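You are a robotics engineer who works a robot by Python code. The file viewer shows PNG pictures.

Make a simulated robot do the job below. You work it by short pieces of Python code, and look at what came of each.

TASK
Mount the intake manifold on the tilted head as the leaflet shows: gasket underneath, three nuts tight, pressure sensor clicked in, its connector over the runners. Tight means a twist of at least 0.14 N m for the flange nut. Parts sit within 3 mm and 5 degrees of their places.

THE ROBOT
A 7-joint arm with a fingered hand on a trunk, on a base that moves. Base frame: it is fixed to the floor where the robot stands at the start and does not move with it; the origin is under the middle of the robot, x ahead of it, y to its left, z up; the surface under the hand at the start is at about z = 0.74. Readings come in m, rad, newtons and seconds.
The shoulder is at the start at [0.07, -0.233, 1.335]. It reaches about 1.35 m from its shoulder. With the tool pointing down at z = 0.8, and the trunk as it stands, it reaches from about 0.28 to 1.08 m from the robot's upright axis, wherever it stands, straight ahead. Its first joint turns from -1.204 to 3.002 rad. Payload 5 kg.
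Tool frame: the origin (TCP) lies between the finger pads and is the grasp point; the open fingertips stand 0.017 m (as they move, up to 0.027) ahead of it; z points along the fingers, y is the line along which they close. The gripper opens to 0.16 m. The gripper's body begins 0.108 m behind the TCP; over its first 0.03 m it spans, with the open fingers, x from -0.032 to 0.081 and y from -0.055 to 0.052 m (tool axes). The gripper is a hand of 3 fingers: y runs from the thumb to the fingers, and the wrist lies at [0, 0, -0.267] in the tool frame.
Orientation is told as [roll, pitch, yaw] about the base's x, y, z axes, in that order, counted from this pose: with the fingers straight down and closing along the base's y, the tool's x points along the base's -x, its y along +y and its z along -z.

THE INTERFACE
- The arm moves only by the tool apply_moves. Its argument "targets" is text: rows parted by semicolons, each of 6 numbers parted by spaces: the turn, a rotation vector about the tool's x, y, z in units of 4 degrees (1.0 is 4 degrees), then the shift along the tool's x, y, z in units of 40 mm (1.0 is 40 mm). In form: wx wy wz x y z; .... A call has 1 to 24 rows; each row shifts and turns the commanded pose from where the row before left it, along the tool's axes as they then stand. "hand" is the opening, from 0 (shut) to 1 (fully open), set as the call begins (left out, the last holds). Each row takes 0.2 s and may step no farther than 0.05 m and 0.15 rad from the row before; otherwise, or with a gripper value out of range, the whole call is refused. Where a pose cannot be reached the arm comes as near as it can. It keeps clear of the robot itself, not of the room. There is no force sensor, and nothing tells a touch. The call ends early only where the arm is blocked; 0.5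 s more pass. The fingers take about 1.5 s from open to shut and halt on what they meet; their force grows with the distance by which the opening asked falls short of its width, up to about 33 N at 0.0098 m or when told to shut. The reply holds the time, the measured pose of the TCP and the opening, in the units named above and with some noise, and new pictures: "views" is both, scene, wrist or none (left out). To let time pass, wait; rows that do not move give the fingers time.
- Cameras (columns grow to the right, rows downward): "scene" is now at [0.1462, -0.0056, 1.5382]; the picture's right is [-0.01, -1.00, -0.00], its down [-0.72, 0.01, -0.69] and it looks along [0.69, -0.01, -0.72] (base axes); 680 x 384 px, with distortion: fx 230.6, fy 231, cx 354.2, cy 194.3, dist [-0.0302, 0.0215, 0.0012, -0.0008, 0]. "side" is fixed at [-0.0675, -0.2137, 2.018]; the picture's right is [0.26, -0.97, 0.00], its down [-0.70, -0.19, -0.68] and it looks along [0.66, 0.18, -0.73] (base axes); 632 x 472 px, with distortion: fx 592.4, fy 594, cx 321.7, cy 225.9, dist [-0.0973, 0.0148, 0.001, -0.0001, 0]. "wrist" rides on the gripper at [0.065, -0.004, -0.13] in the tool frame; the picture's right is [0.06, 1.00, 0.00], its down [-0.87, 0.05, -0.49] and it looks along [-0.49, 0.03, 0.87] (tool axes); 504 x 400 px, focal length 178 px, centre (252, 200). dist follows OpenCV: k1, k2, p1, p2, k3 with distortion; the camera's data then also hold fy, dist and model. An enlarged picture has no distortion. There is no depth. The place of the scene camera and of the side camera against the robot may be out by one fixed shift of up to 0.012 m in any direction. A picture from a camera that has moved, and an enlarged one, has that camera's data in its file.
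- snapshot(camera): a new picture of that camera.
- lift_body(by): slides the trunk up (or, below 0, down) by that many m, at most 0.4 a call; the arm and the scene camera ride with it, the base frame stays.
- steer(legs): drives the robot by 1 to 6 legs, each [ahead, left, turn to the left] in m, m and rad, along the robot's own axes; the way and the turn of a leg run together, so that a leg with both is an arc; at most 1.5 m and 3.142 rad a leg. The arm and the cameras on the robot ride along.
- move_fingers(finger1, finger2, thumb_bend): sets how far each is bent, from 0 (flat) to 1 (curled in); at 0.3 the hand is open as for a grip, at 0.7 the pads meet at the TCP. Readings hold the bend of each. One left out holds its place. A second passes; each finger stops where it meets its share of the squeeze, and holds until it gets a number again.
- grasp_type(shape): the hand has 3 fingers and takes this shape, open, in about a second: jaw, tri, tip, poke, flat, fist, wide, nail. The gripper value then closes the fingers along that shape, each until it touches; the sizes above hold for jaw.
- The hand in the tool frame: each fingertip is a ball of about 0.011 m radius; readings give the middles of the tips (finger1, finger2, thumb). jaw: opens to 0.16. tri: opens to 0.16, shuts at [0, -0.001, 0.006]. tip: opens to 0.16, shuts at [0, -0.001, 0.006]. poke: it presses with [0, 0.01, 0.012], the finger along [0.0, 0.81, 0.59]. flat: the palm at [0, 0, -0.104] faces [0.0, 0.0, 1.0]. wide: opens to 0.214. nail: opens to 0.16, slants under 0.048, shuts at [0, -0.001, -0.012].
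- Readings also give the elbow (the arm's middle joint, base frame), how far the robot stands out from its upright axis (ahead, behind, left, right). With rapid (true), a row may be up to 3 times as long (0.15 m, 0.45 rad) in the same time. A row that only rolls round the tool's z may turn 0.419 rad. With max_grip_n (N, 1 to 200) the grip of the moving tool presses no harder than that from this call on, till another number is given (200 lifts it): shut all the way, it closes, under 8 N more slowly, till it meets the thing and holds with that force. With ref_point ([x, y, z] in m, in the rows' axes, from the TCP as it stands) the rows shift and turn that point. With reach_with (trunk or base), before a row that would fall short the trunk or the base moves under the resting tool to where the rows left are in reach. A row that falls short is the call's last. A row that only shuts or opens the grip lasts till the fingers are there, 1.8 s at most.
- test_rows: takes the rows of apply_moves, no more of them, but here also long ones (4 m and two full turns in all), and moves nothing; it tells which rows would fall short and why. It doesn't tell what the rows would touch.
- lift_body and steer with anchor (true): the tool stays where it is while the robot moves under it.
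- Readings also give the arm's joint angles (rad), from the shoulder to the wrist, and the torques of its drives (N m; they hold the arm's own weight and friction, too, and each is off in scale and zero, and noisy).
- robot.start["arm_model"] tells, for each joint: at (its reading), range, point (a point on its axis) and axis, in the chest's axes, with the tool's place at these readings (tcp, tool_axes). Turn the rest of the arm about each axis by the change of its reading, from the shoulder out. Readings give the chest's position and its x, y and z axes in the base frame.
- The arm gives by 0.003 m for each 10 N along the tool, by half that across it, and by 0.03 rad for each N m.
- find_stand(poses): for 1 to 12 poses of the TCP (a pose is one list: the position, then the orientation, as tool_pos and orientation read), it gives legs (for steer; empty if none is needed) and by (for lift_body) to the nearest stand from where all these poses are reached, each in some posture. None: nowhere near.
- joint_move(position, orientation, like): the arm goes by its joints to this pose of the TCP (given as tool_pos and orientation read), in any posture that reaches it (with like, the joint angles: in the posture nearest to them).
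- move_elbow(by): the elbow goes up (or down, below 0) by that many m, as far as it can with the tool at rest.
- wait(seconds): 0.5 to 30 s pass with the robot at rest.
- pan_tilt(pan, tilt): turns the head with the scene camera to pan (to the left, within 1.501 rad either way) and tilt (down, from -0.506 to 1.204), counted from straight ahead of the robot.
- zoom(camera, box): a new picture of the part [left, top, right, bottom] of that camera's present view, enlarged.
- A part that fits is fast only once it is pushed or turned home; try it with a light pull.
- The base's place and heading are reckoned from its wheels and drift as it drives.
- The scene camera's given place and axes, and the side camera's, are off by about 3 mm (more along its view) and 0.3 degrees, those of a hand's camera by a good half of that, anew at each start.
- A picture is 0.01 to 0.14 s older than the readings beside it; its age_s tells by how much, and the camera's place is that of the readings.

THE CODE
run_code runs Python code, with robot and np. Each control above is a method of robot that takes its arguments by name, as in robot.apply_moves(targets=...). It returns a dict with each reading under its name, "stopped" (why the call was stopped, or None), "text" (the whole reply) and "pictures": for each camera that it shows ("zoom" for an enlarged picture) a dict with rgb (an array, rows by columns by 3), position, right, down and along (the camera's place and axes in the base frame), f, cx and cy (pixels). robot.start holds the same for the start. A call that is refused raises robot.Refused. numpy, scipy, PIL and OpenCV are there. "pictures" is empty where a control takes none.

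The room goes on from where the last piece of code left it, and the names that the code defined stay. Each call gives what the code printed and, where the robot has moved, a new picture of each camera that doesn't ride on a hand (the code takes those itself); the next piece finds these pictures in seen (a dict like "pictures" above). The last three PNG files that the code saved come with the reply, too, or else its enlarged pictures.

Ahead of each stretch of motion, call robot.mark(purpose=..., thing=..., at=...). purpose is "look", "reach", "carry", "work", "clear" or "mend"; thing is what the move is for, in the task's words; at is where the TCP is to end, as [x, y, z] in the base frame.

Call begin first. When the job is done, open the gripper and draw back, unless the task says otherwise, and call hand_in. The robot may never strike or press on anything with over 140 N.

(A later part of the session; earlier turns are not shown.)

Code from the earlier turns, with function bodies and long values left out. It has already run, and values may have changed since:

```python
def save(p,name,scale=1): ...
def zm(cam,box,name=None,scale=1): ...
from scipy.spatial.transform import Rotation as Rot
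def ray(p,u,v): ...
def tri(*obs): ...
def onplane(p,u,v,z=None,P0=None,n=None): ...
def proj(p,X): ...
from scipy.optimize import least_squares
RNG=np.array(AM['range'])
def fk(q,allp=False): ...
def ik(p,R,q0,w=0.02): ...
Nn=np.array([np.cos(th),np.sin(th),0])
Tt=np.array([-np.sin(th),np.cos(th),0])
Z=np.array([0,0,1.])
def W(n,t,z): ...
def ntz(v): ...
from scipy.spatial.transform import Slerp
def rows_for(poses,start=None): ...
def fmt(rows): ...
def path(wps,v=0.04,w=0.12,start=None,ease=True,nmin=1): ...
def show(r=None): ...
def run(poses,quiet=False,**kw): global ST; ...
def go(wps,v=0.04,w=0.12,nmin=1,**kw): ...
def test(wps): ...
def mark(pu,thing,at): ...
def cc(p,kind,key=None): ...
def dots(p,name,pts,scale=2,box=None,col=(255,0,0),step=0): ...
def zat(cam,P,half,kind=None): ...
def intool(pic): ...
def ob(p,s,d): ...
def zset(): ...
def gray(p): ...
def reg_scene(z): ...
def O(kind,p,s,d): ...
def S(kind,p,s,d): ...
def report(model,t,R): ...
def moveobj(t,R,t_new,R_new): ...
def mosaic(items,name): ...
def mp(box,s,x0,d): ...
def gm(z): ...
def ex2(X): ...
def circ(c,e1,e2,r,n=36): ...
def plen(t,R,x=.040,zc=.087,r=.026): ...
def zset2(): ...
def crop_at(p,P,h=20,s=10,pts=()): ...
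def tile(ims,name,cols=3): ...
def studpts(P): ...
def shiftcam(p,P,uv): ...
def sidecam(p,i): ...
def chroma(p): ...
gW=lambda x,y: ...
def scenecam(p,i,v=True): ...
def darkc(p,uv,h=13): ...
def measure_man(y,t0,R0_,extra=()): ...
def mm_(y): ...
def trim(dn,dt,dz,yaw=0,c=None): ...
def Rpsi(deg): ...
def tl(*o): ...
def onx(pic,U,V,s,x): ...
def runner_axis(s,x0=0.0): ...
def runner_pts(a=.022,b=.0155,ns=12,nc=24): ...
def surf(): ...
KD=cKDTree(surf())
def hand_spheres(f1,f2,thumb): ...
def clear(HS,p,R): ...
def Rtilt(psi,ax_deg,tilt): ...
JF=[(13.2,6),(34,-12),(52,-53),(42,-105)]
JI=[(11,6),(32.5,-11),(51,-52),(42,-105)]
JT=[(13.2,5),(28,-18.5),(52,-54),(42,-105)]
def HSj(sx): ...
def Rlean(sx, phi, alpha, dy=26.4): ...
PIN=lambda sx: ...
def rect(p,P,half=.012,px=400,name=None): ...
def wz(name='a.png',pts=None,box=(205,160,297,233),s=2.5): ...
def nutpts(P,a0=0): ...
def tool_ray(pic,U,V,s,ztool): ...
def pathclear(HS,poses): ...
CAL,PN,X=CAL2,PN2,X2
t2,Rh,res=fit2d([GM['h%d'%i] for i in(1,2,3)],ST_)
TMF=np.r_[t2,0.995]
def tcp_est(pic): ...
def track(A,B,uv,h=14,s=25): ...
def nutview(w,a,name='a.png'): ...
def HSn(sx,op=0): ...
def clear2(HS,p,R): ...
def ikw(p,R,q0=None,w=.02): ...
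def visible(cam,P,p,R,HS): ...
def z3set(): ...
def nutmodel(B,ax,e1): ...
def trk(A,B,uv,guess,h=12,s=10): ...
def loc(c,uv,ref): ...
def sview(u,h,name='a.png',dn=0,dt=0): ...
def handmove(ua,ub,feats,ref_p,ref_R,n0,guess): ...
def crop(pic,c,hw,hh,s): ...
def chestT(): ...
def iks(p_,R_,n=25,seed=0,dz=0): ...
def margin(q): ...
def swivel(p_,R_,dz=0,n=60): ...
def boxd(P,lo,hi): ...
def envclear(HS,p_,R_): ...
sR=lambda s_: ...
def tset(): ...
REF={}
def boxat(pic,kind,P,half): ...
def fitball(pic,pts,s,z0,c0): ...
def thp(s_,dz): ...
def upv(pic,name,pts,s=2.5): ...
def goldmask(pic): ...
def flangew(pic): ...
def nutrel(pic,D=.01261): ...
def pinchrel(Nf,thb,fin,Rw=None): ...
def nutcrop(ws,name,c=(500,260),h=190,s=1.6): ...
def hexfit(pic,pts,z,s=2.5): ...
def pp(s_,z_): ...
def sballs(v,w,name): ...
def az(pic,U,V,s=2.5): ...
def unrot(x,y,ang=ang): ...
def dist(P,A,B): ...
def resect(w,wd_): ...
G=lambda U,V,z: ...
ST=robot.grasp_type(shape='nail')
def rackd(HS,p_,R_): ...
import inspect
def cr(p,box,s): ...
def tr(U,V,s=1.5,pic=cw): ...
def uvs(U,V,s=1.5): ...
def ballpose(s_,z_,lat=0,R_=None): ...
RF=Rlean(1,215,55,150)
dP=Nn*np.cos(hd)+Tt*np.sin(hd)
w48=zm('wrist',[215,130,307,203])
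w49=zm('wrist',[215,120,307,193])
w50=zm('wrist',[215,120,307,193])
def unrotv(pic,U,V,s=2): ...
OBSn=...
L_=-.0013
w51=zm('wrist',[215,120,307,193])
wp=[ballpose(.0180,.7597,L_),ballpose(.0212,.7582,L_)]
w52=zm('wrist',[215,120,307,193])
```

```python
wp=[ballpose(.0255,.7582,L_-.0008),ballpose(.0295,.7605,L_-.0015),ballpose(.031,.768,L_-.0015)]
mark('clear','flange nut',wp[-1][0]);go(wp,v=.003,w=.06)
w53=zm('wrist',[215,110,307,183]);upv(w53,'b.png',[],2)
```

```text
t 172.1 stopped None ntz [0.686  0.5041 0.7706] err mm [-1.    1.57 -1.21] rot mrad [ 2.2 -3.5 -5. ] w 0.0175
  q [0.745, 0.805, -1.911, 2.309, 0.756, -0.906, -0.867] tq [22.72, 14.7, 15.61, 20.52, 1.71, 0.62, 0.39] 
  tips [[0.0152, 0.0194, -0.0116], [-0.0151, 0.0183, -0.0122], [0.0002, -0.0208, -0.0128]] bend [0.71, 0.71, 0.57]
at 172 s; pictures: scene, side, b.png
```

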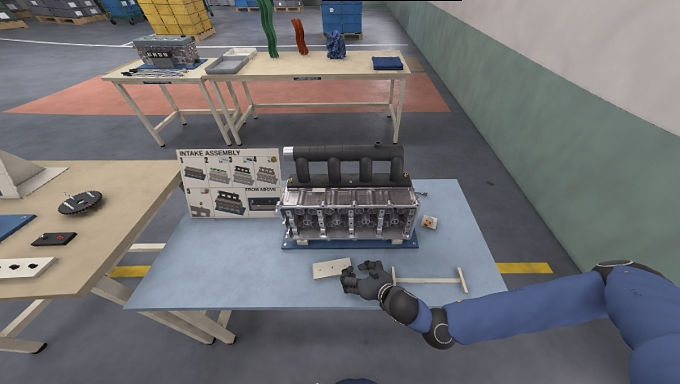

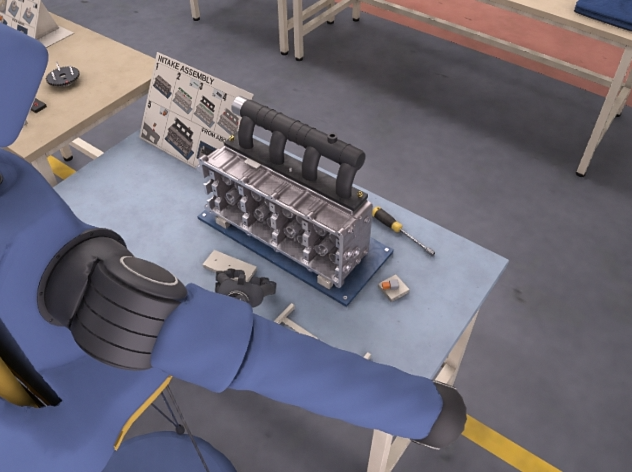

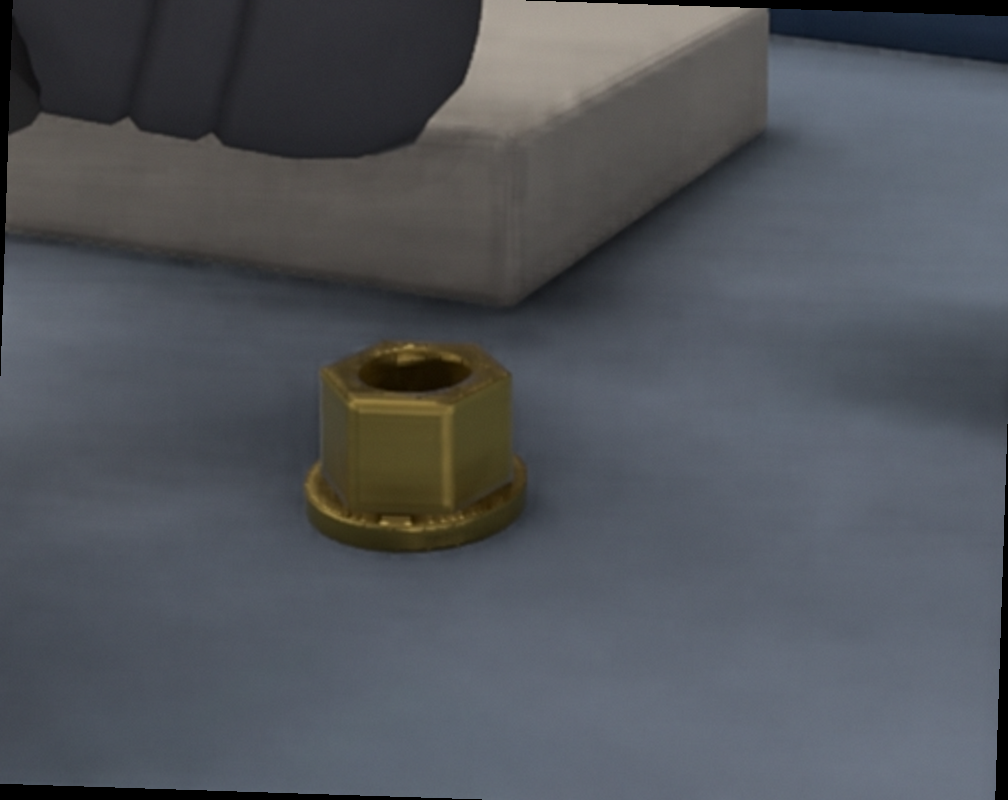

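```python
zH=zat('side',W(1.10,.32,.757),45);save(zH,'a.png',2)
print(ntz(X['dshaft']),ntz(X['dtip']))
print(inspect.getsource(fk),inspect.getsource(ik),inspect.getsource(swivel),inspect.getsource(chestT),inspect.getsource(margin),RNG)
print(ST['text'])
```

```text
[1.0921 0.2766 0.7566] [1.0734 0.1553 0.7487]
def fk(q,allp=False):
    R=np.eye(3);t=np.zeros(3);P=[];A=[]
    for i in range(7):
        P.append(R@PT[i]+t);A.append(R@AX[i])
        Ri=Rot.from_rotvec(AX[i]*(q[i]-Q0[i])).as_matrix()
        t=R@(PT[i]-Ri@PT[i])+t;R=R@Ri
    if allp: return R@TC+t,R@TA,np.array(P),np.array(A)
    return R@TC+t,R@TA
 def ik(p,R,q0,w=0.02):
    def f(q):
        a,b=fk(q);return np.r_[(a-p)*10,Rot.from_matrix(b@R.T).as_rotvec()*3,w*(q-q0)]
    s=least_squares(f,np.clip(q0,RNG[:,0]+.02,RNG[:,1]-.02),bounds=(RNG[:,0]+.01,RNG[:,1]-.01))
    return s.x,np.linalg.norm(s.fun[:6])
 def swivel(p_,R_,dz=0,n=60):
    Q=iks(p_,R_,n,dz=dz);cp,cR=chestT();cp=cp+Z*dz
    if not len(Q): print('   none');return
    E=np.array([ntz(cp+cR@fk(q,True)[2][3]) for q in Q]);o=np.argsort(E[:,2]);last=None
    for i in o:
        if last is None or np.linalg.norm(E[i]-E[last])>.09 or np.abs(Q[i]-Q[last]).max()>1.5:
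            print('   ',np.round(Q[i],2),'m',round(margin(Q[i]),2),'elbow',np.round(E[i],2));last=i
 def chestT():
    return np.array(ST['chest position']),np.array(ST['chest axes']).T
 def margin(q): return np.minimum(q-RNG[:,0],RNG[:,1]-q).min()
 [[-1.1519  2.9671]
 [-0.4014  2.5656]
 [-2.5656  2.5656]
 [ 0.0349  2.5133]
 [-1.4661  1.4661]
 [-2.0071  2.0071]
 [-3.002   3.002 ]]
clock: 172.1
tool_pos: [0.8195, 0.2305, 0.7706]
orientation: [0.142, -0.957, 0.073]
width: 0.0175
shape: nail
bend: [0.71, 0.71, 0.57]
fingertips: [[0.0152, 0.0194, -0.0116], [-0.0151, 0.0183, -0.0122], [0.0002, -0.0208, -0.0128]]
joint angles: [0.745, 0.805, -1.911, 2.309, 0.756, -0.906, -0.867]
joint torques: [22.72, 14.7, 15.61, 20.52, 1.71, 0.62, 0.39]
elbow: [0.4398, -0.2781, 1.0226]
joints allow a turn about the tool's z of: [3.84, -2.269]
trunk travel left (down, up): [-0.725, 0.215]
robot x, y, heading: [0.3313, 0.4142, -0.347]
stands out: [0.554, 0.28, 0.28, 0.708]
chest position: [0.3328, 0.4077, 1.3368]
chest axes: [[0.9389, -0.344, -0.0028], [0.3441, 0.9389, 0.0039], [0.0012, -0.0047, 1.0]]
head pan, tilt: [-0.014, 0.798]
at 172 s; pictures: a.png
```

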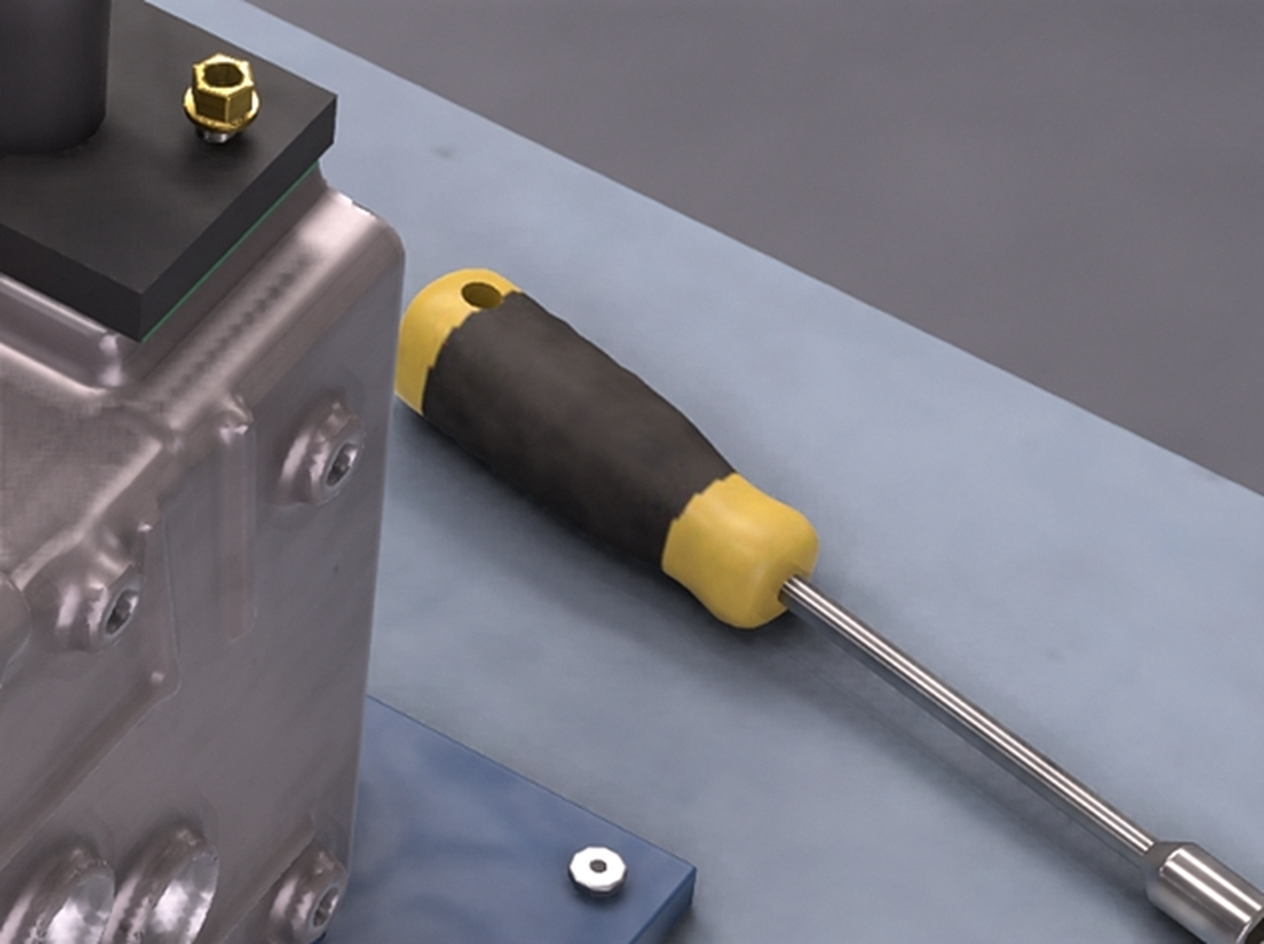

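```python
da=X['dshaft']-X['dtip'];Ls=np.linalg.norm(da);da/=Ls;print(Ls,ntz(da))
de1=np.cross(Z,da);de1/=np.linalg.norm(de1);de2=np.cross(da,de1)
pts=[]
for s_,r_ in((.003,.013),(.010,.0155),(.024,.013),(.045,.0165),(.060,.017),(.075,.0165),(.090,.015),(.1,.012),(.105,.006)): pts+=circ(X['dshaft']+da*s_,de1,de2,r_,40)
dots(zH,'a.png',pts,2)
def armpts(q,dz=0):
    cp,cR=chestT();P=fk(q,True)[2];return [cp+Z*dz+cR@p for p in P]
def foreclear(q,dz=0):
    P=armpts(q,dz);S_=[np.r_[P[3]*(1-s)+P[5]*s,.065*(1-s)+.045*s] for s in np.linspace(0,1,25)];S_=np.array(S_)
    c=(S_[:,:3]-TMF)@Rh;return round(min((KD.query(c)[0]-S_[:,3]).min(),(boxd(S_[:,:3],(.765,.265,.7),(.97,.775,.985))-S_[:,3]).min())*1e3)
print([ntz(p) for p in armpts(np.array(ST['joint angles']))])
GP=X['dshaft']+da*.070;print('grip',ntz(GP))
for lean in(0,10):
  for dz in(0,.12,.2):
    R_=Rot.from_rotvec(de1*np.radians(-lean)).as_matrix()@Rpsi(81)
    Q=iks(GP,R_,40,dz=dz);print('lean',lean,'dz',dz,'wrist',ntz(GP-R_[:,2]*.267))
    E=np.array([ntz(armpts(q,dz)[3]) for q in Q]);last=None
    for i in np.argsort(E[:,2]):
        if last is None or np.linalg.norm(E[i]-E[last])>.07: print('   ',np.round(Q[i],2),'m',round(margin(Q[i]),2),np.round(E[i],2),foreclear(Q[i],dz));last=i
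```

```text
0.12293490930451226 [0.152  0.9863 0.0646]
[array([0.233 , 0.3578, 1.3373]), array([0.2338, 0.2699, 1.3372]), array([0.3142, 0.1492, 1.2514]), array([ 0.5095, -0.1077,  1.0239]), array([0.4584, 0.2992, 0.9093]), array([0.5023, 0.3809, 0.9261]), array([0.5395, 0.4065, 0.8947])]
grip [1.1027 0.3456 0.7611]
lean 0 dz 0 wrist [1.1027 0.3456 1.0281]
    [ 0.64 -0.07  0.01  1.23 -0.22 -1.88 -2.74] m 0.13 [0.6  0.31 0.91] -58
    [ 0.74  0.06 -0.45  1.1   1.05 -1.96  2.59] m 0.04 [0.64 0.26 0.95] -59
    [ 1.25  0.35 -1.38  0.96 -1.46 -0.28 -0.84] m 0.01 [0.75 0.11 1.18] 12
    [ 1.55  0.31 -2.1   1.09 -1.08  0.22 -0.57] m 0.39 [0.78 0.13 1.31] 14
    [ 1.67 -0.39  2.42  1.15  0.83  0.39  0.87] m 0.01 [0.76 0.47 1.36] -8
    [ 1.72  0.18 -2.56  1.17 -0.69  0.46 -0.27] m 0.01 [0.79 0.19 1.39] 13
lean 0 dz 0.12 wrist [1.1027 0.3456 1.0281]
    [ 0.63 -0.06 -0.15  1.01  0.52 -1.65  2.94] m 0.06 [0.59 0.31 1.03] -50
    [ 0.73  0.01  0.01  0.83 -1.14 -1.57 -1.85] m 0.32 [0.64 0.26 1.07] -31
    [ 0.96 -0.35  0.76  0.7   1.4  -0.77  1.7 ] m 0.05 [0.69 0.44 1.17] -50
    [ 1.03  0.25 -1.01  0.71 -1.38 -0.63 -1.15] m 0.08 [0.72 0.17 1.19] -6
    [ 1.03 -0.39  1.02  0.72  1.37 -0.55  1.6 ] m 0.01 [0.7  0.46 1.2 ] -52
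    [ 1.06  0.26 -1.13  0.72 -1.36 -0.53 -1.11] m 0.1 [0.72 0.16 1.2 ] -4
    [ 1.27  0.27 -1.77  0.82 -1.17 -0.03 -0.84] m 0.29 [0.76 0.16 1.29] 4
    [ 1.39 -0.39  2.1   0.9   0.98  0.22  1.12] m 0.01 [0.75 0.46 1.34] -15
    [ 1.51  0.16 -2.49  0.97 -0.71  0.41 -0.37] m 0.08 [0.79 0.21 1.39] 12
    [ 1.52 -0.3   2.55  0.99  0.65  0.44  0.81] m 0.02 [0.77 0.42 1.4 ] 3
    [ 1.53  0.14 -2.56  0.99 -0.65  0.44 -0.32] m 0.01 [0.79 0.22 1.4 ] 13
    [ 1.53 -0.3   2.56  0.99  0.64  0.44  0.8 ] m 0.01 [0.77 0.42 1.4 ] 3
lean 0 dz 0.2 wrist [1.1027 0.3456 1.0281]
    [ 0.64 -0.09 -0.06  0.84  0.44 -1.47  2.97] m 0.03 [0.6  0.33 1.11] -51
    [ 0.68  0.03 -0.11  0.78 -0.69 -1.43 -2.23] m 0.43 [0.62 0.26 1.13] -35
    [ 0.91  0.15 -0.71  0.53 -1.18 -0.88 -1.52] m 0.29 [0.7  0.21 1.22] -20
    [ 0.93 -0.29  0.75  0.51  1.2  -0.76  1.93] m 0.11 [0.69 0.41 1.23] -51
    [ 1.    0.17 -1.02  0.51 -1.21 -0.61 -1.35] m 0.26 [0.71 0.21 1.25] -17
    [ 1.02 -0.31  1.11  0.51  1.2  -0.47  1.75] m 0.09 [0.71 0.41 1.27] -45
    [ 1.09  0.18 -1.42  0.53 -1.18 -0.28 -1.15] m 0.29 [0.73 0.21 1.28] -13
    [ 1.13 -0.32  1.62  0.57  1.12 -0.07  1.49] m 0.08 [0.73 0.42 1.31] -30
    [ 1.16  0.18 -1.71  0.58 -1.12 -0.05 -0.99] m 0.35 [0.74 0.21 1.31] -8
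    [ 1.2  -0.32  1.87  0.63  1.04  0.11  1.34] m 0.08 [0.74 0.42 1.33] -21
    [ 1.38  0.09 -2.56  0.79 -0.63  0.46 -0.37] m 0.01 [0.78 0.24 1.4 ] 7
    [ 1.38 -0.24  2.55  0.8   0.61  0.47  0.83] m 0.02 [0.77 0.39 1.4 ] 2
lean 10 dz 0 wrist [1.0957 0.2998 1.0241]
    [ 0.64 -0.06 -0.03  1.23  0.49 -1.87  2.9 ] m 0.1 [0.6  0.31 0.91] -58
    [ 0.74  0.03 -0.33  1.07  1.27 -2.    2.32] m 0.01 [0.64 0.27 0.95] -59
    [ 1.12  0.41 -1.11  1.   -1.46 -0.35 -0.96] m 0.01 [0.72 0.08 1.12] 24
    [ 1.29  0.45 -1.51  1.06 -1.27 -0.06 -0.83] m 0.19 [0.74 0.06 1.2 ] 42
    [ 1.47  0.43 -1.91  1.13 -1.05  0.19 -0.66] m 0.42 [0.76 0.07 1.27] 48
    [ 1.58 -0.39  2.2   1.11  1.11  0.13  0.96] m 0.01 [0.76 0.46 1.32] -23
    [ 1.71 -0.28  2.56  1.18  0.84  0.33  0.76] m 0.01 [0.78 0.41 1.38] -6
    [ 1.73  0.28 -2.56  1.23 -0.51  0.47 -0.25] m 0.01 [0.78 0.14 1.39] 40
lean 10 dz 0.12 wrist [1.0957 0.2998 1.0241]
    [ 0.66 -0.05  0.25  0.94 -0.95 -1.6  -2.19] m 0.35 [0.61 0.29 1.04] -17
    [ 0.78  0.11 -0.09  0.76 -1.39 -1.25 -1.6 ] m 0.08 [0.66 0.22 1.09] 7
    [ 0.92 -0.31  0.7   0.75  1.41 -1.02  1.67] m 0.06 [0.68 0.42 1.15] -52
    [ 0.96  0.3  -0.87  0.78 -1.35 -0.56 -1.24] m 0.12 [0.7  0.13 1.17] 29
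    [ 0.96 -0.33  0.84  0.75  1.4  -0.9   1.61] m 0.06 [0.69 0.43 1.17] -52
    [ 0.99  0.32 -0.98  0.79 -1.33 -0.48 -1.2 ] m 0.14 [0.7  0.13 1.18] 32
    [ 0.99 -0.35  0.95  0.75  1.39 -0.81  1.56] m 0.05 [0.7  0.44 1.18] -51
    [ 1.02  0.33 -1.07  0.8  -1.3  -0.41 -1.16] m 0.16 [0.71 0.12 1.19] 35
    [ 1.11 -0.38  1.33  0.79  1.33 -0.51  1.42] m 0.02 [0.72 0.45 1.23] -47
    [ 1.12  0.37 -1.38  0.85 -1.21 -0.17 -1.03] m 0.26 [0.72 0.11 1.23] 38
    [ 1.17 -0.39  1.49  0.81  1.3  -0.38  1.36] m 0.01 [0.73 0.45 1.25] -49
    [ 1.21  0.37 -1.61  0.88 -1.12 -0.01 -0.92] m 0.35 [0.74 0.1  1.27] 40
    [ 1.34 -0.36  1.98  0.88  1.13 -0.03  1.14] m 0.04 [0.75 0.44 1.32] -26
    [ 1.43  0.32 -2.21  0.99 -0.76  0.33 -0.56] m 0.36 [0.77 0.13 1.36] 40
    [ 1.52 -0.23  2.56  0.99  0.78  0.32  0.78] m 0.01 [0.78 0.38 1.4 ] 0
    [ 1.54  0.23 -2.56  1.05 -0.46  0.46 -0.29] m 0.01 [0.79 0.17 1.41] 37
lean 10 dz 0.2 wrist [1.0957 0.2998 1.0241]
    [ 0.66  0.02  0.08  0.79 -0.79 -1.38 -2.27] m 0.42 [0.61 0.26 1.12] -3
    [ 0.66 -0.17  0.21  0.83  0.62 -1.43  2.62] m 0.24 [0.6  0.36 1.12] -37
    [ 0.67  0.03  0.06  0.77 -0.84 -1.35 -2.21] m 0.43 [0.61 0.25 1.12] -1
    [ 0.9   0.22 -0.75  0.58 -1.19 -0.66 -1.5 ] m 0.27 [0.69 0.18 1.22] 20
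    [ 0.92 -0.28  0.84  0.6   1.17 -0.89  1.83] m 0.12 [0.68 0.4  1.23] -50
    [ 0.97  0.25 -1.04  0.59 -1.18 -0.42 -1.35] m 0.29 [0.7  0.17 1.24] 23
    [ 1.01 -0.3   1.16  0.58  1.19 -0.63  1.66] m 0.11 [0.7  0.4  1.26] -50
    [ 1.06  0.27 -1.39  0.63 -1.12 -0.15 -1.17] m 0.35 [0.72 0.16 1.28] 26
    [ 1.07 -0.3   1.4   0.59  1.18 -0.44  1.54] m 0.1 [0.72 0.4  1.28] -43
    [ 1.09  0.28 -1.49  0.65 -1.09 -0.07 -1.11] m 0.38 [0.72 0.16 1.29] 27
    [ 1.16 -0.29  1.72  0.62  1.13 -0.19  1.37] m 0.11 [0.73 0.4  1.31] -31
    [ 1.17  0.28 -1.77  0.71 -0.98  0.12 -0.94] m 0.48 [0.74 0.15 1.32] 30
    [ 1.18 -0.28  1.82  0.64  1.11 -0.12  1.32] m 0.12 [0.74 0.4  1.32] -27
    [ 1.24  0.27 -2.01  0.76 -0.85  0.26 -0.77] m 0.55 [0.75 0.16 1.35] 31
    [ 1.35 -0.21  2.44  0.77  0.82  0.28  0.91] m 0.12 [0.77 0.37 1.39] -4
    [ 1.38  0.2  -2.5   0.86 -0.48  0.47 -0.37] m 0.07 [0.77 0.19 1.41] 31
at 172 s; pictures: a.png
```

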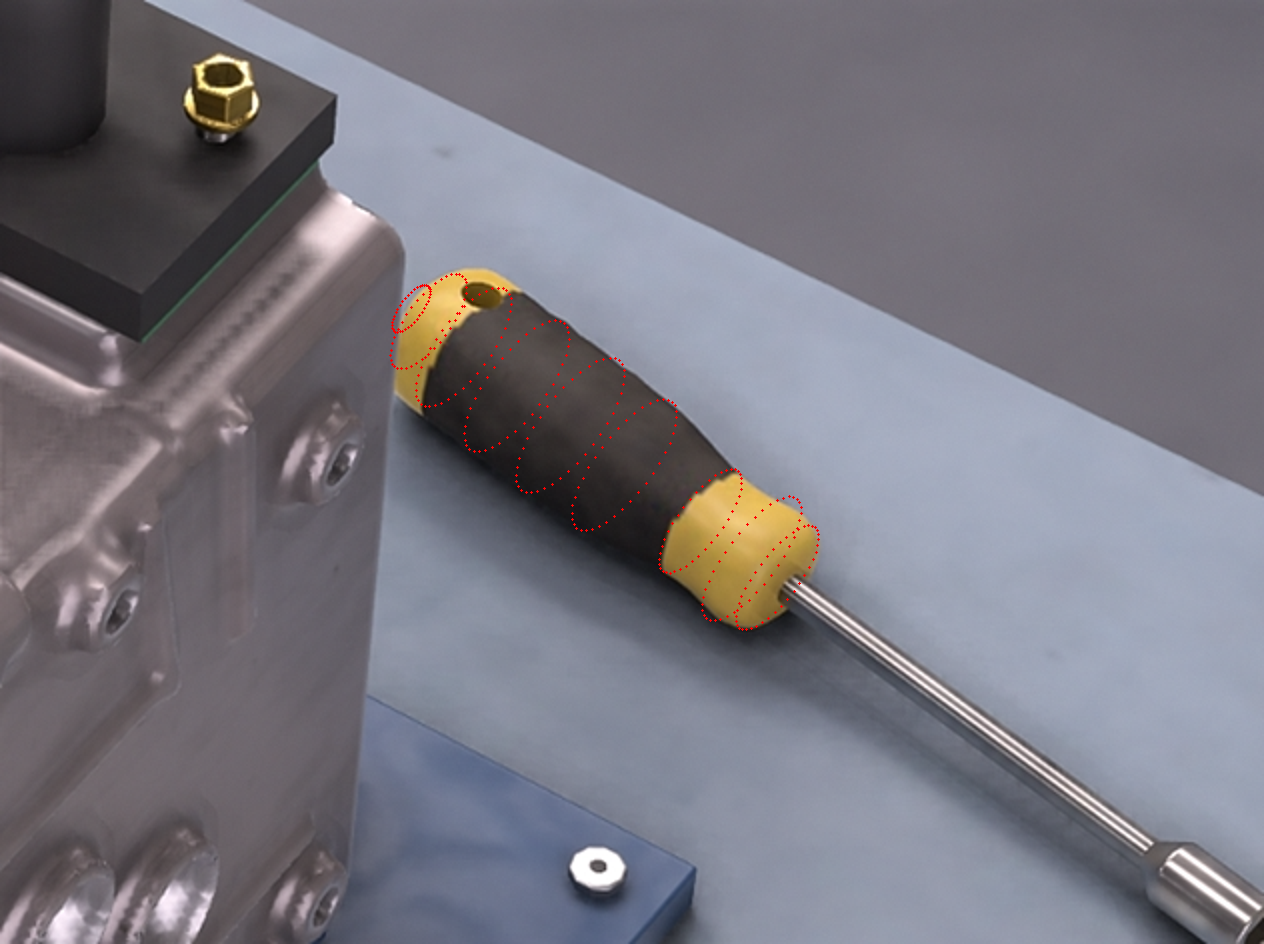

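```python
def leanD(deg,psi=81): return Rot.from_rotvec(de1*np.radians(-deg)).as_matrix()@Rpsi(psi)
RD=leanD(8)
sl_=Slerp([0,1],Rot.from_matrix([RF,RD]))
wpD=[(W(.675,.485,.83),sl_(.08).as_matrix()),(W(.68,.33,.90),sl_(.35).as_matrix()),(W(.79,.16,.93),sl_(.65).as_matrix()),(W(.97,.15,.92),sl_(.92).as_matrix()),(W(1.085,.235,.88),RD)]
ps=path(wpD,.045,.12);q=np.array(ST['joint angles']);H_=HSn(1,7)
for p_,R_ in ps:
    q,e=ikw(p_,R_,q);print(ntz(p_),np.round(q,2),round(e,3),envclear(H_,p_,R_),foreclear(q))
test(wpD)
```

```text
[0.6818 0.4979 0.7969] [ 0.81  0.84 -1.92  2.36  0.64 -0.95 -0.78] 0.0 [258.5  57.8  27.2] 205
[0.6743 0.4834 0.8324] [ 0.93  0.9  -1.94  2.44  0.43 -1.   -0.62] 0.0 [240.   62.7  63.1] 204
[0.6689 0.4552 0.8558] [ 1.1   0.98 -1.99  2.49  0.14 -0.98 -0.36] 0.0 [224.   65.2  86.9] 207
[0.6672 0.4134 0.8749] [ 1.36  1.04 -2.16  2.5  -0.06 -0.85 -0.17] 0.097 [211.2  64.  106.7] 195
[0.6709 0.3673 0.8899] [ 1.67  1.08 -2.41  2.5  -0.13 -0.68 -0.09] 0.125 [203.3  57.3 122.3] 187
[0.6813 0.3265 0.9009] [ 1.87  1.13 -2.52  2.5  -0.26 -0.57 -0.05] 0.032 [197.2  41.9 134.1] 194
[0.6991 0.2872 0.9101] [ 1.99  1.19 -2.54  2.47 -0.4  -0.43 -0.05] 0.0 [190.9  26.3 144. ] 195
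[0.722  0.246  0.9183] [ 2.08  1.23 -2.55  2.4  -0.51 -0.28 -0.09] 0.0 [189.1  36.4 153.1] 200
[0.7476 0.2074 0.9249] [ 2.15  1.25 -2.56  2.32 -0.6  -0.15 -0.15] 0.0 [194.   41.1 160.7] 211
[0.7731 0.1758 0.9291] [ 2.18  1.23 -2.56  2.24 -0.66 -0.05 -0.21] 0.0 [200.1  55.3 165.7] 224
[0.7972 0.1554 0.9299] [ 2.19  1.18 -2.55  2.16 -0.7   0.03 -0.26] 0.0 [200.1  69.6 167.6] 232
[0.8334 0.1433 0.9289] [ 2.17  1.09 -2.54  2.07 -0.71  0.1  -0.3 ] 0.0 [192.2  82.4 167.6] 236
[0.8803 0.1382 0.9267] [ 2.13  0.98 -2.53  1.95 -0.72  0.18 -0.34] 0.0 [177.8  88.6 166.5] 234
[0.9292 0.1405 0.9236] [ 2.08  0.87 -2.51  1.82 -0.73  0.26 -0.38] 0.0 [164.9  87.5 164.5] 226
[0.9715 0.1506 0.9198] [ 2.04  0.76 -2.5   1.7  -0.74  0.33 -0.42] 0.0 [150.8  78.7 161.9] 204
[1.0071 0.1673 0.9128] [ 2.    0.68 -2.49  1.61 -0.74  0.37 -0.43] 0.0 [139.3  62.4 155.3] 185
[1.0406 0.19   0.9013] [ 1.95  0.6  -2.48  1.51 -0.74  0.41 -0.44] 0.0 [131.9  41.6 144.2] 165
[1.0718 0.2194 0.8869] [ 1.9   0.52 -2.46  1.41 -0.74  0.45 -0.44] 0.0 [115.8  33.4 130.3] 144
[1.085 0.235 0.88 ] [ 1.87  0.48 -2.46  1.36 -0.74  0.47 -0.44] 0.0 [111.3  40.3 123.5] 136
21 would fall short: row 4, 5, 6 (row 4: joint 4 at its end (1 is at the shoulder); short by 0.015 m and 0.035 rad; another posture of the arm reaches the last pose; with reach_with the robot looks for a place from which the rows are in reach)
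fingertips at the last pose, as now bent (base frame): [[1.072, -0.166, 0.891], [1.087, -0.14, 0.895], [1.114, -0.173, 0.894]]
at 172 s; pictures: scene, side
```

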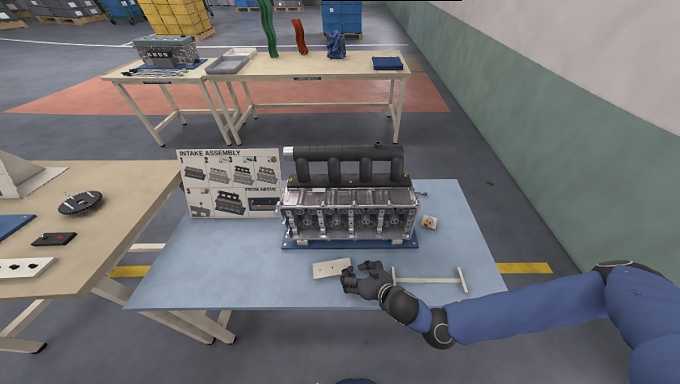

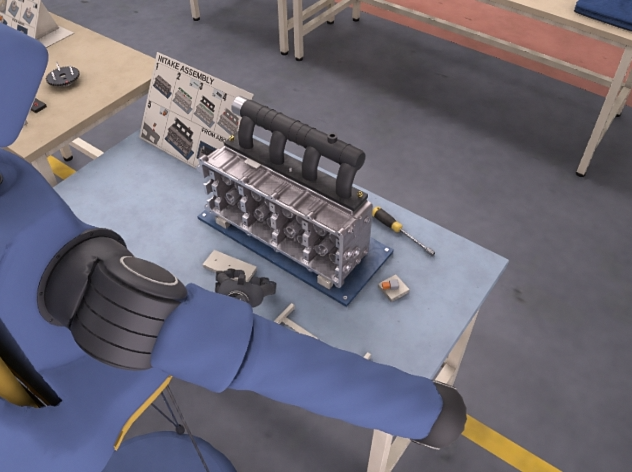

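```python
wpD=[(W(.682,.485,.805),sl_(.12).as_matrix()),(W(.680,.35,.83),sl_(.52).as_matrix()),(W(.715,.22,.85),sl_(.8).as_matrix()),(W(.83,.135,.875),sl_(.95).as_matrix()),(W(.99,.15,.89),RD),(W(1.085,.235,.88),RD)]
ps=path(wpD,.045,.12);q=np.array(ST['joint angles'])
for p_,R_ in ps:
    q,e=ikw(p_,R_,q);print(ntz(p_),np.round(q,2),round(e,3),envclear(H_,p_,R_),foreclear(q))
r=robot.test_rows(targets=fmt(rows_for(ps)));print(r['text'])
```

```text
[0.6846 0.4962 0.789 ] [ 0.83  0.85 -1.92  2.35  0.57 -0.94 -0.72] 0.0 [259.3  54.   19.5] 199
[0.681  0.4796 0.8078] [ 0.99  0.91 -1.95  2.39  0.24 -0.96 -0.48] 0.0 [242.2  53.5  38.9] 188
[0.6775 0.4539 0.8156] [ 1.13  0.95 -1.99  2.42 -0.05 -0.91 -0.26] 0.0 [229.1  52.9  47.5] 179
[0.6753 0.421  0.8208] [ 1.25  1.   -2.01  2.43 -0.28 -0.82 -0.13] 0.0 [218.6  49.4  53.7] 168
[0.6758 0.3847 0.8251] [ 1.35  1.05 -2.03  2.43 -0.45 -0.7  -0.07] 0.0 [210.2  42.   59.2] 154
[0.6803 0.3487 0.8302] [ 1.44  1.09 -2.04  2.41 -0.59 -0.57 -0.07] 0.0 [202.4  31.   65.6] 141
[0.6888 0.3097 0.8363] [ 1.51  1.13 -2.04  2.38 -0.7  -0.45 -0.1 ] 0.0 [197.4  17.   73. ] 133
[0.6999 0.267  0.8424] [ 1.57  1.16 -2.04  2.34 -0.81 -0.33 -0.17] 0.0 [198.2  21.   80.5] 134
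[0.7126 0.2266 0.8488] [ 1.63  1.18 -2.04  2.28 -0.91 -0.23 -0.25] 0.0 [202.3  45.1  88.4] 141
[0.733  0.1917 0.856 ] [ 1.66  1.19 -2.04  2.22 -0.97 -0.15 -0.33] 0.0 [205.4  64.7  96.5] 154
[0.7681 0.1619 0.864 ] [ 1.7   1.17 -2.03  2.13 -1.02 -0.07 -0.41] 0.0 [201.8  75.9 105.3] 169
[0.8079 0.1413 0.8714] [ 1.72  1.13 -2.03  2.03 -1.06 -0.01 -0.48] 0.0 [192.3  88.  113.5] 184
[0.8437 0.1331 0.877 ] [ 1.73  1.07 -2.03  1.94 -1.09  0.04 -0.53] 0.0 [182.2  96.8 119.7] 190
[0.8847 0.1318 0.8824] [ 1.73  1.01 -2.03  1.84 -1.1   0.08 -0.57] 0.0 [173.1  98.4 125.3] 193
[0.9297 0.1355 0.887 ] [ 1.73  0.94 -2.02  1.73 -1.11  0.13 -0.61] 0.0 [167.4  94.9 130.2] 192
[0.9732 0.1445 0.8897] [ 1.73  0.86 -2.02  1.61 -1.12  0.17 -0.64] 0.0 [160.7  86.2 133.1] 186
[1.0106 0.1599 0.8896] [ 1.71  0.79 -2.02  1.51 -1.12  0.21 -0.67] 0.0 [151.3  70.9 133.1] 178
[1.0434 0.1849 0.8873] [ 1.7   0.71 -2.01  1.42 -1.12  0.24 -0.67] 0.0 [137.3  47.4 130.8] 162
[1.0727 0.2181 0.8827] [ 1.68  0.63 -2.01  1.34 -1.12  0.26 -0.67] 0.0 [118.   35.  126.2] 144
[1.085 0.235 0.88 ] [ 1.67  0.6  -2.01  1.3  -1.12  0.27 -0.67] 0.0 [111.3  40.3 123.5] 136
every row is in reach
fingertips at the last pose, as now bent (base frame): [[1.072, -0.166, 0.891], [1.087, -0.14, 0.895], [1.114, -0.173, 0.894]]
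at 172 s; pictures: scene, side
```

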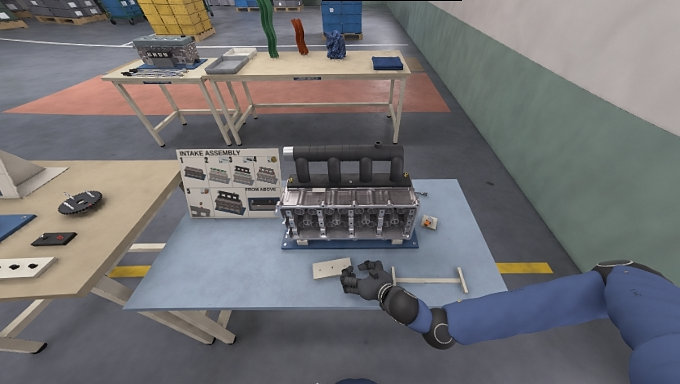

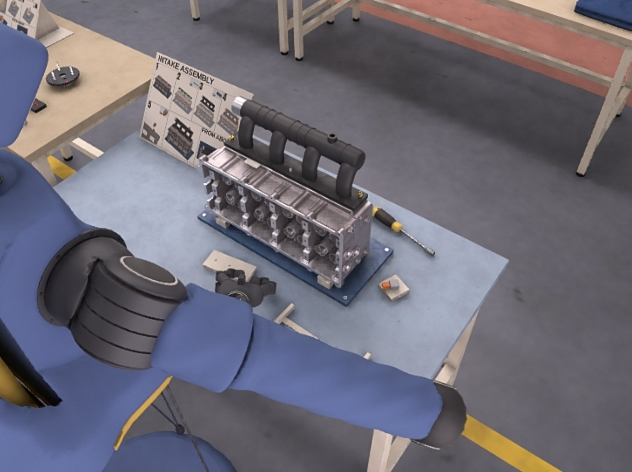

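```python
wpD[-1]=(W(1.088,.215,.88),RD);wpD[-2]=(W(.99,.14,.89),RD)
mark('reach','nut driver',GP+Z*.004)
go(wpD,v=.045,w=.12)
ST=robot.grasp_type(shape='jaw');show()
w54=robot.snapshot(camera='wrist')['pictures']['wrist'];save(w54,'a.png',2.5)
print(foreclear(np.array(ST['joint angles'])),ntz(np.array(ST['elbow'])))
sN=zm('scene',[337,272,367,289],'b.png',1.5)
```

```text
t 176.6 stopped None ntz [1.086  0.2138 0.8789] err mm [-1.98 -1.22 -1.1 ] rot mrad [ 0.3 -0.6  0.8] w 0.0178
  q [1.616, 0.644, -1.876, 1.3, -1.204, 0.195, -0.726] tq [53.55, -0.65, 23.63, 3.01, 0.72, -0.42, 0.37] 
  tips [[0.0145, 0.0199, -0.012], [-0.0151, 0.0183, -0.0122], [0.0002, -0.0208, -0.0128]] bend [0.71, 0.71, 0.57]
t 177.5 stopped None ntz [1.0863 0.214  0.8786] err mm [-1.73 -1.02 -1.4 ] rot mrad [-0.  -2.6  0.5] w 0.1595
  q [1.616, 0.646, -1.876, 1.3, -1.203, 0.194, -0.726] tq [54.05, -0.65, 23.48, 2.0, 0.8, -0.36, 0.28] 
  tips [[0.0149, 0.0879, 0.0071], [-0.0158, 0.0896, 0.007], [0.0, -0.09, 0.0063]] bend [0.31, 0.31, 0.32]
149 [ 0.7087 -0.0346  1.349 ]
at 178 s; pictures: scene, side, a.png, b.png
```

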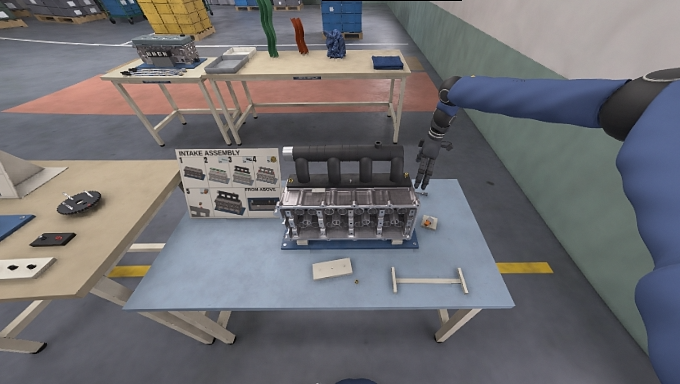

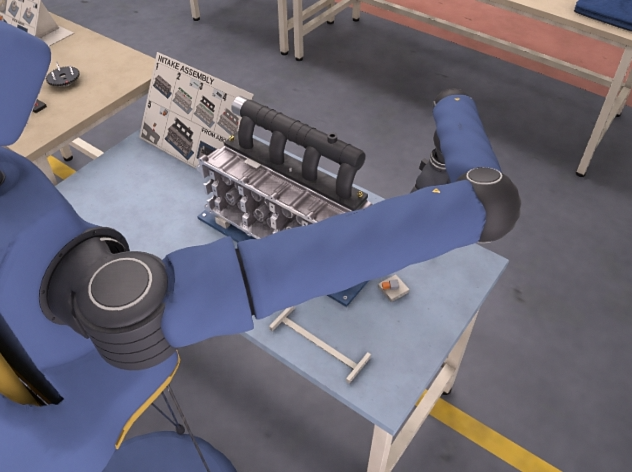

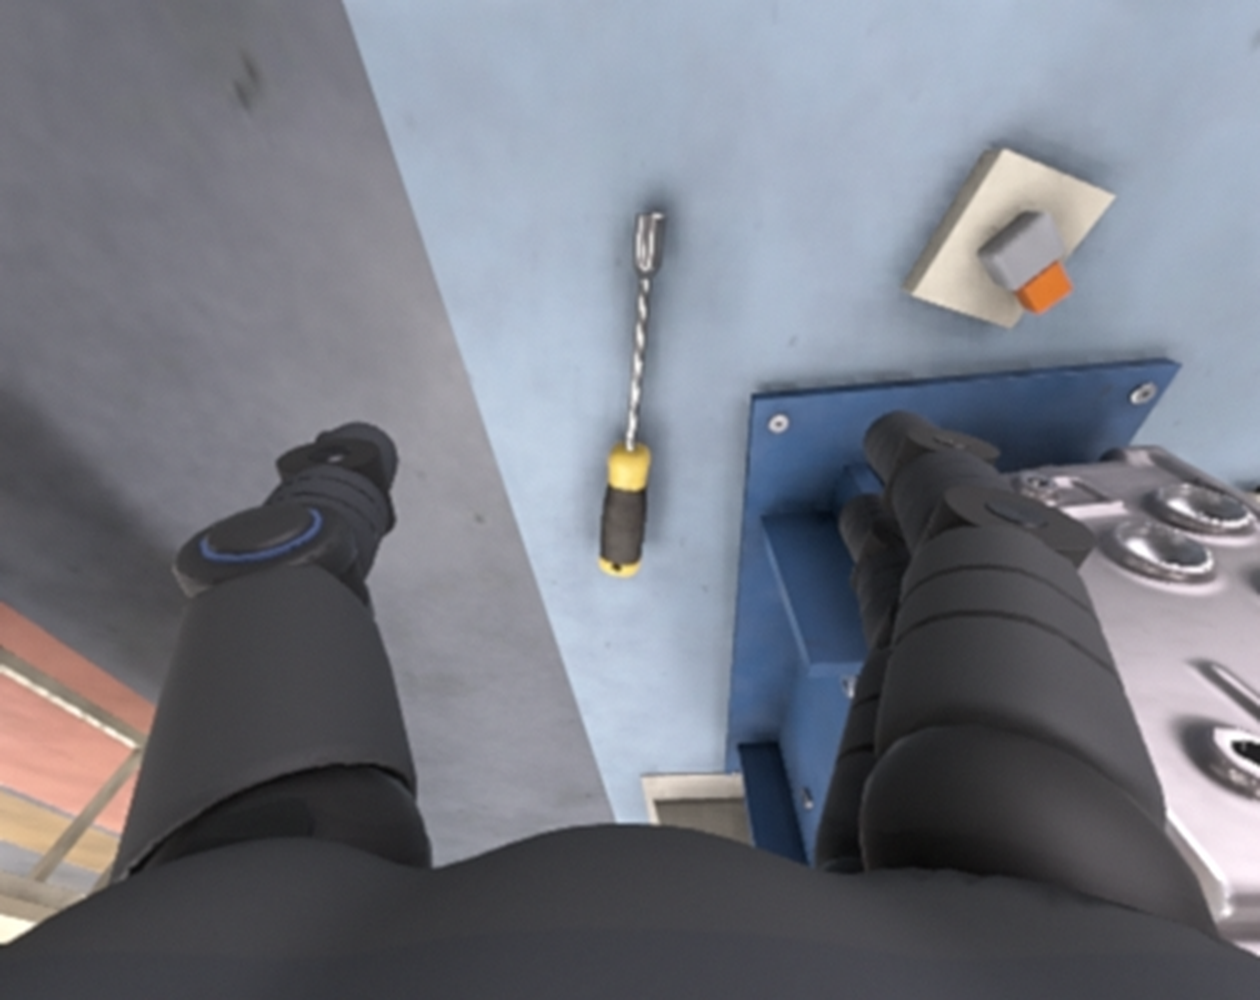

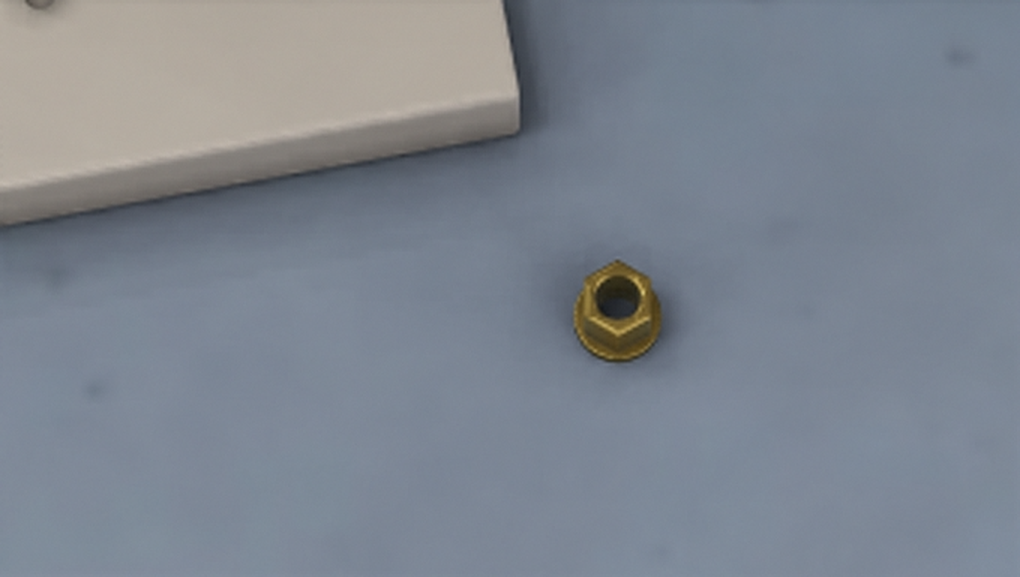

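```python
c54=cc(w54,'wrist');u25=lambda U,V:((U+.5)/2.5-.5,(V+.5)/2.5-.5)
ft=onplane(c54,*u25(763,516),z=.7495);print('rib foot',ntz(ft),'plate corner',ntz(onplane(c54,*u25(752,394),z=.7495)))
o,d=ray(c54,*u25(808,663));s_=((ft-o)@Tt)/(d@Tt);print('rib top',ntz(o+d*s_))
w54z=zm('wrist',[170,75,335,240]);cz=cc(w54z,'wrist')
pts=[]
for s_,r_ in((-.123,.008),(-.10,.008),(0,.003),(.010,.0155),(.024,.013),(.060,.0175),(.090,.015),(.102,.008)): pts+=circ(X['dshaft']+da*s_,de1,de2,r_,30)
dots(cz,'a.png',pts,2.5);print(JF,JI,JT)
w54s=zm('wrist',[355,50,455,135]);save(w54s,'b.png',2);REF['sensW']=cc(w54s,'wrist');REF['nut2s']=cc(sN,'scene')
```

```text
rib foot [1.0059 0.3452 0.7495] plate corner [1.0199 0.2496 0.7495]
rib top [1.0092 0.3452 0.8672]
[(13.2, 6), (34, -12), (52, -53), (42, -105)] [(11, 6), (32.5, -11), (51, -52), (42, -105)] [(13.2, 5), (28, -18.5), (52, -54), (42, -105)]
at 178 s; pictures: a.png, b.png
```

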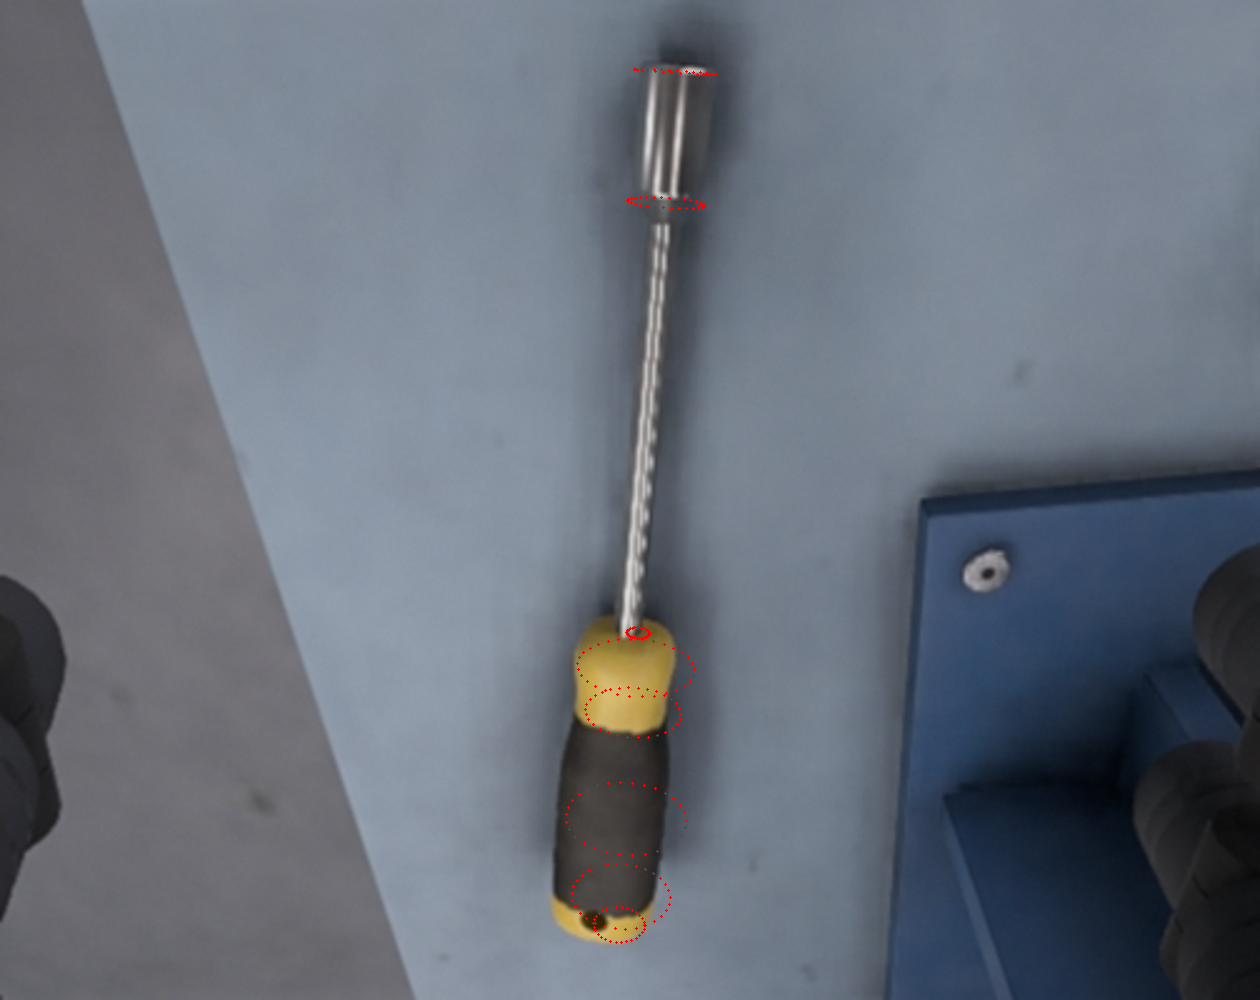

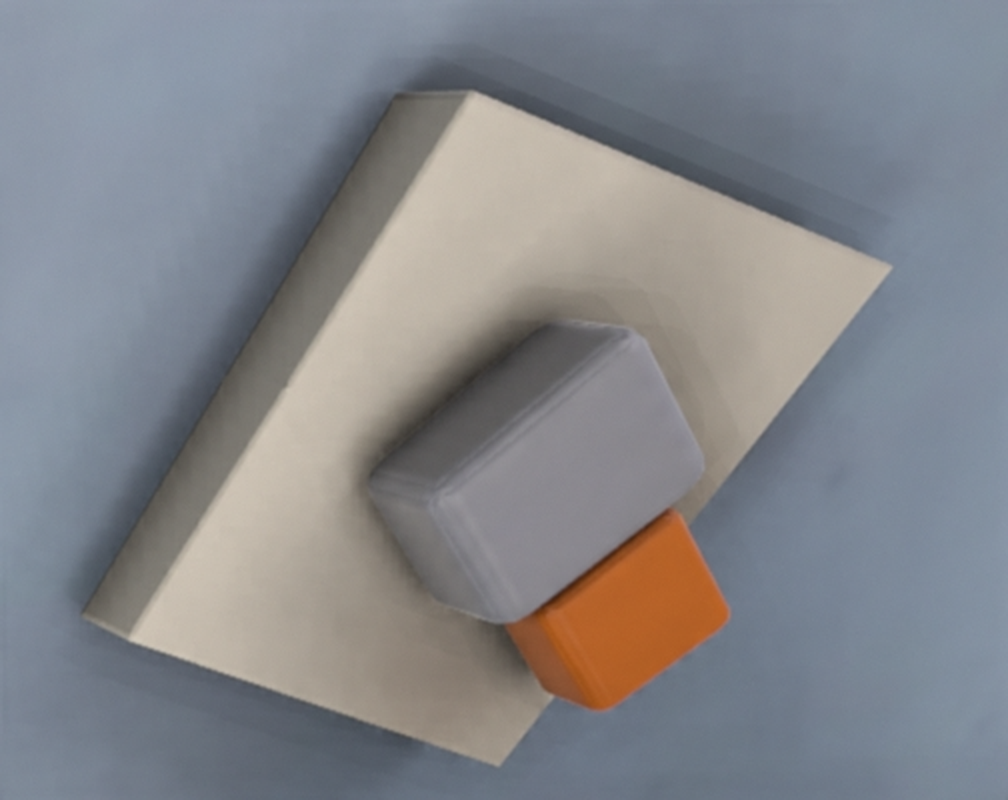

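```python
u2_=lambda U,V:((U+.5)/2-.5,(V+.5)/2-.5)
J,e1_=tri((cz,*u25(629,632)),(zH,*u2_(790,587)));Hh,e2_=tri((cz,*u25(593,920)),(zH,*u2_(481,294)))
print(ntz(J),e1_,ntz(Hh),e2_)
Tp=onplane(cz,*u25(679,68),z=.7468);Hc=onplane(cz,*u25(612,815),z=.7570);print(ntz(Tp),ntz(Hc),ntz(onplane(cz,*u25(629,632),z=.7545)))
da=Hc-Tp;da/=np.linalg.norm(da);print(ntz(da),np.degrees(np.arctan2(da@Tt,da@Nn)))
de1=np.cross(Z,da);de1/=np.linalg.norm(de1);de2=np.cross(da,de1)
psiD=np.degrees(np.arctan2(da@Tt,da@Nn));RD=leanD(7,psiD)
GP=Tp+da*.191;print('grip',ntz(GP));DRV0=(Tp.copy(),da.copy())
PG=GP-RD[:,2]*.006+Z*.0008
wp=[(PG-da*.04+Z*.075,RD),(PG+Z*.040,RD)]
q=np.array(ST['joint angles'])
for p_,R_ in path(wp+[(PG,RD)],.03): q,e=ikw(p_,R_,q);print(np.round(q,2),foreclear(q))
mark('reach','nut driver',PG);go(wp,v=.03,hand=.36)
w55=zm('wrist',[150,40,355,260]);c55=cc(w55,'wrist');print(foreclear(np.array(ST['joint angles'])))
pts=[]
for s_,r_ in((0,.007),(.023,.007),(.123,.003),(.133,.0145),(.147,.013),(.183,.017),(.191,.017),(.213,.0155),(.225,.008)): pts+=circ(Tp+da*s_,de1,de2,r_,30)
dots(c55,'a.png',pts,2.5)
```

```text
[1.0946 0.2776 0.7536] [0.0002 0.0002] [1.1144 0.3672 0.7702] [0.0001 0.0001]
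[1.0725 0.1549 0.7468] [1.1057 0.3374 0.757 ] [1.0946 0.2773 0.7545]
[0.1782 0.9825 0.0549] 79.72059399085695
grip [1.1066 0.3425 0.7573]
[ 1.6   0.61 -1.88  1.26 -1.2   0.2  -0.73] 141
[ 1.59  0.58 -1.87  1.25 -1.19  0.19 -0.7 ] 120
[ 1.57  0.54 -1.87  1.23 -1.19  0.18 -0.67] 100
[ 1.55  0.51 -1.87  1.21 -1.18  0.17 -0.65] 81
[ 1.53  0.46 -1.87  1.18 -1.16  0.16 -0.63] 61
[ 1.51  0.43 -1.88  1.15 -1.15  0.16 -0.63] 48
[ 1.48  0.42 -1.89  1.12 -1.12  0.15 -0.64] 43
[ 1.47  0.42 -1.89  1.11 -1.11  0.15 -0.65] 42
t 180.0 stopped None ntz [1.1052 0.3403 0.8065] err mm [-1.22 -1.47  2.46] rot mrad [ 2.2  1.6 -2.6] w 0.0573
  q [1.524, 0.449, -1.873, 1.189, -1.152, 0.148, -0.611] tq [57.48, 1.51, 22.78, 3.43, 0.5, -0.41, 0.42] 
  tips [[0.0144, 0.0373, 0.0066], [-0.0155, 0.0384, 0.0058], [-0.0001, -0.0423, 0.0044]] bend [0.56, 0.56, 0.55]
47
at 180 s; pictures: scene, side, a.png
```

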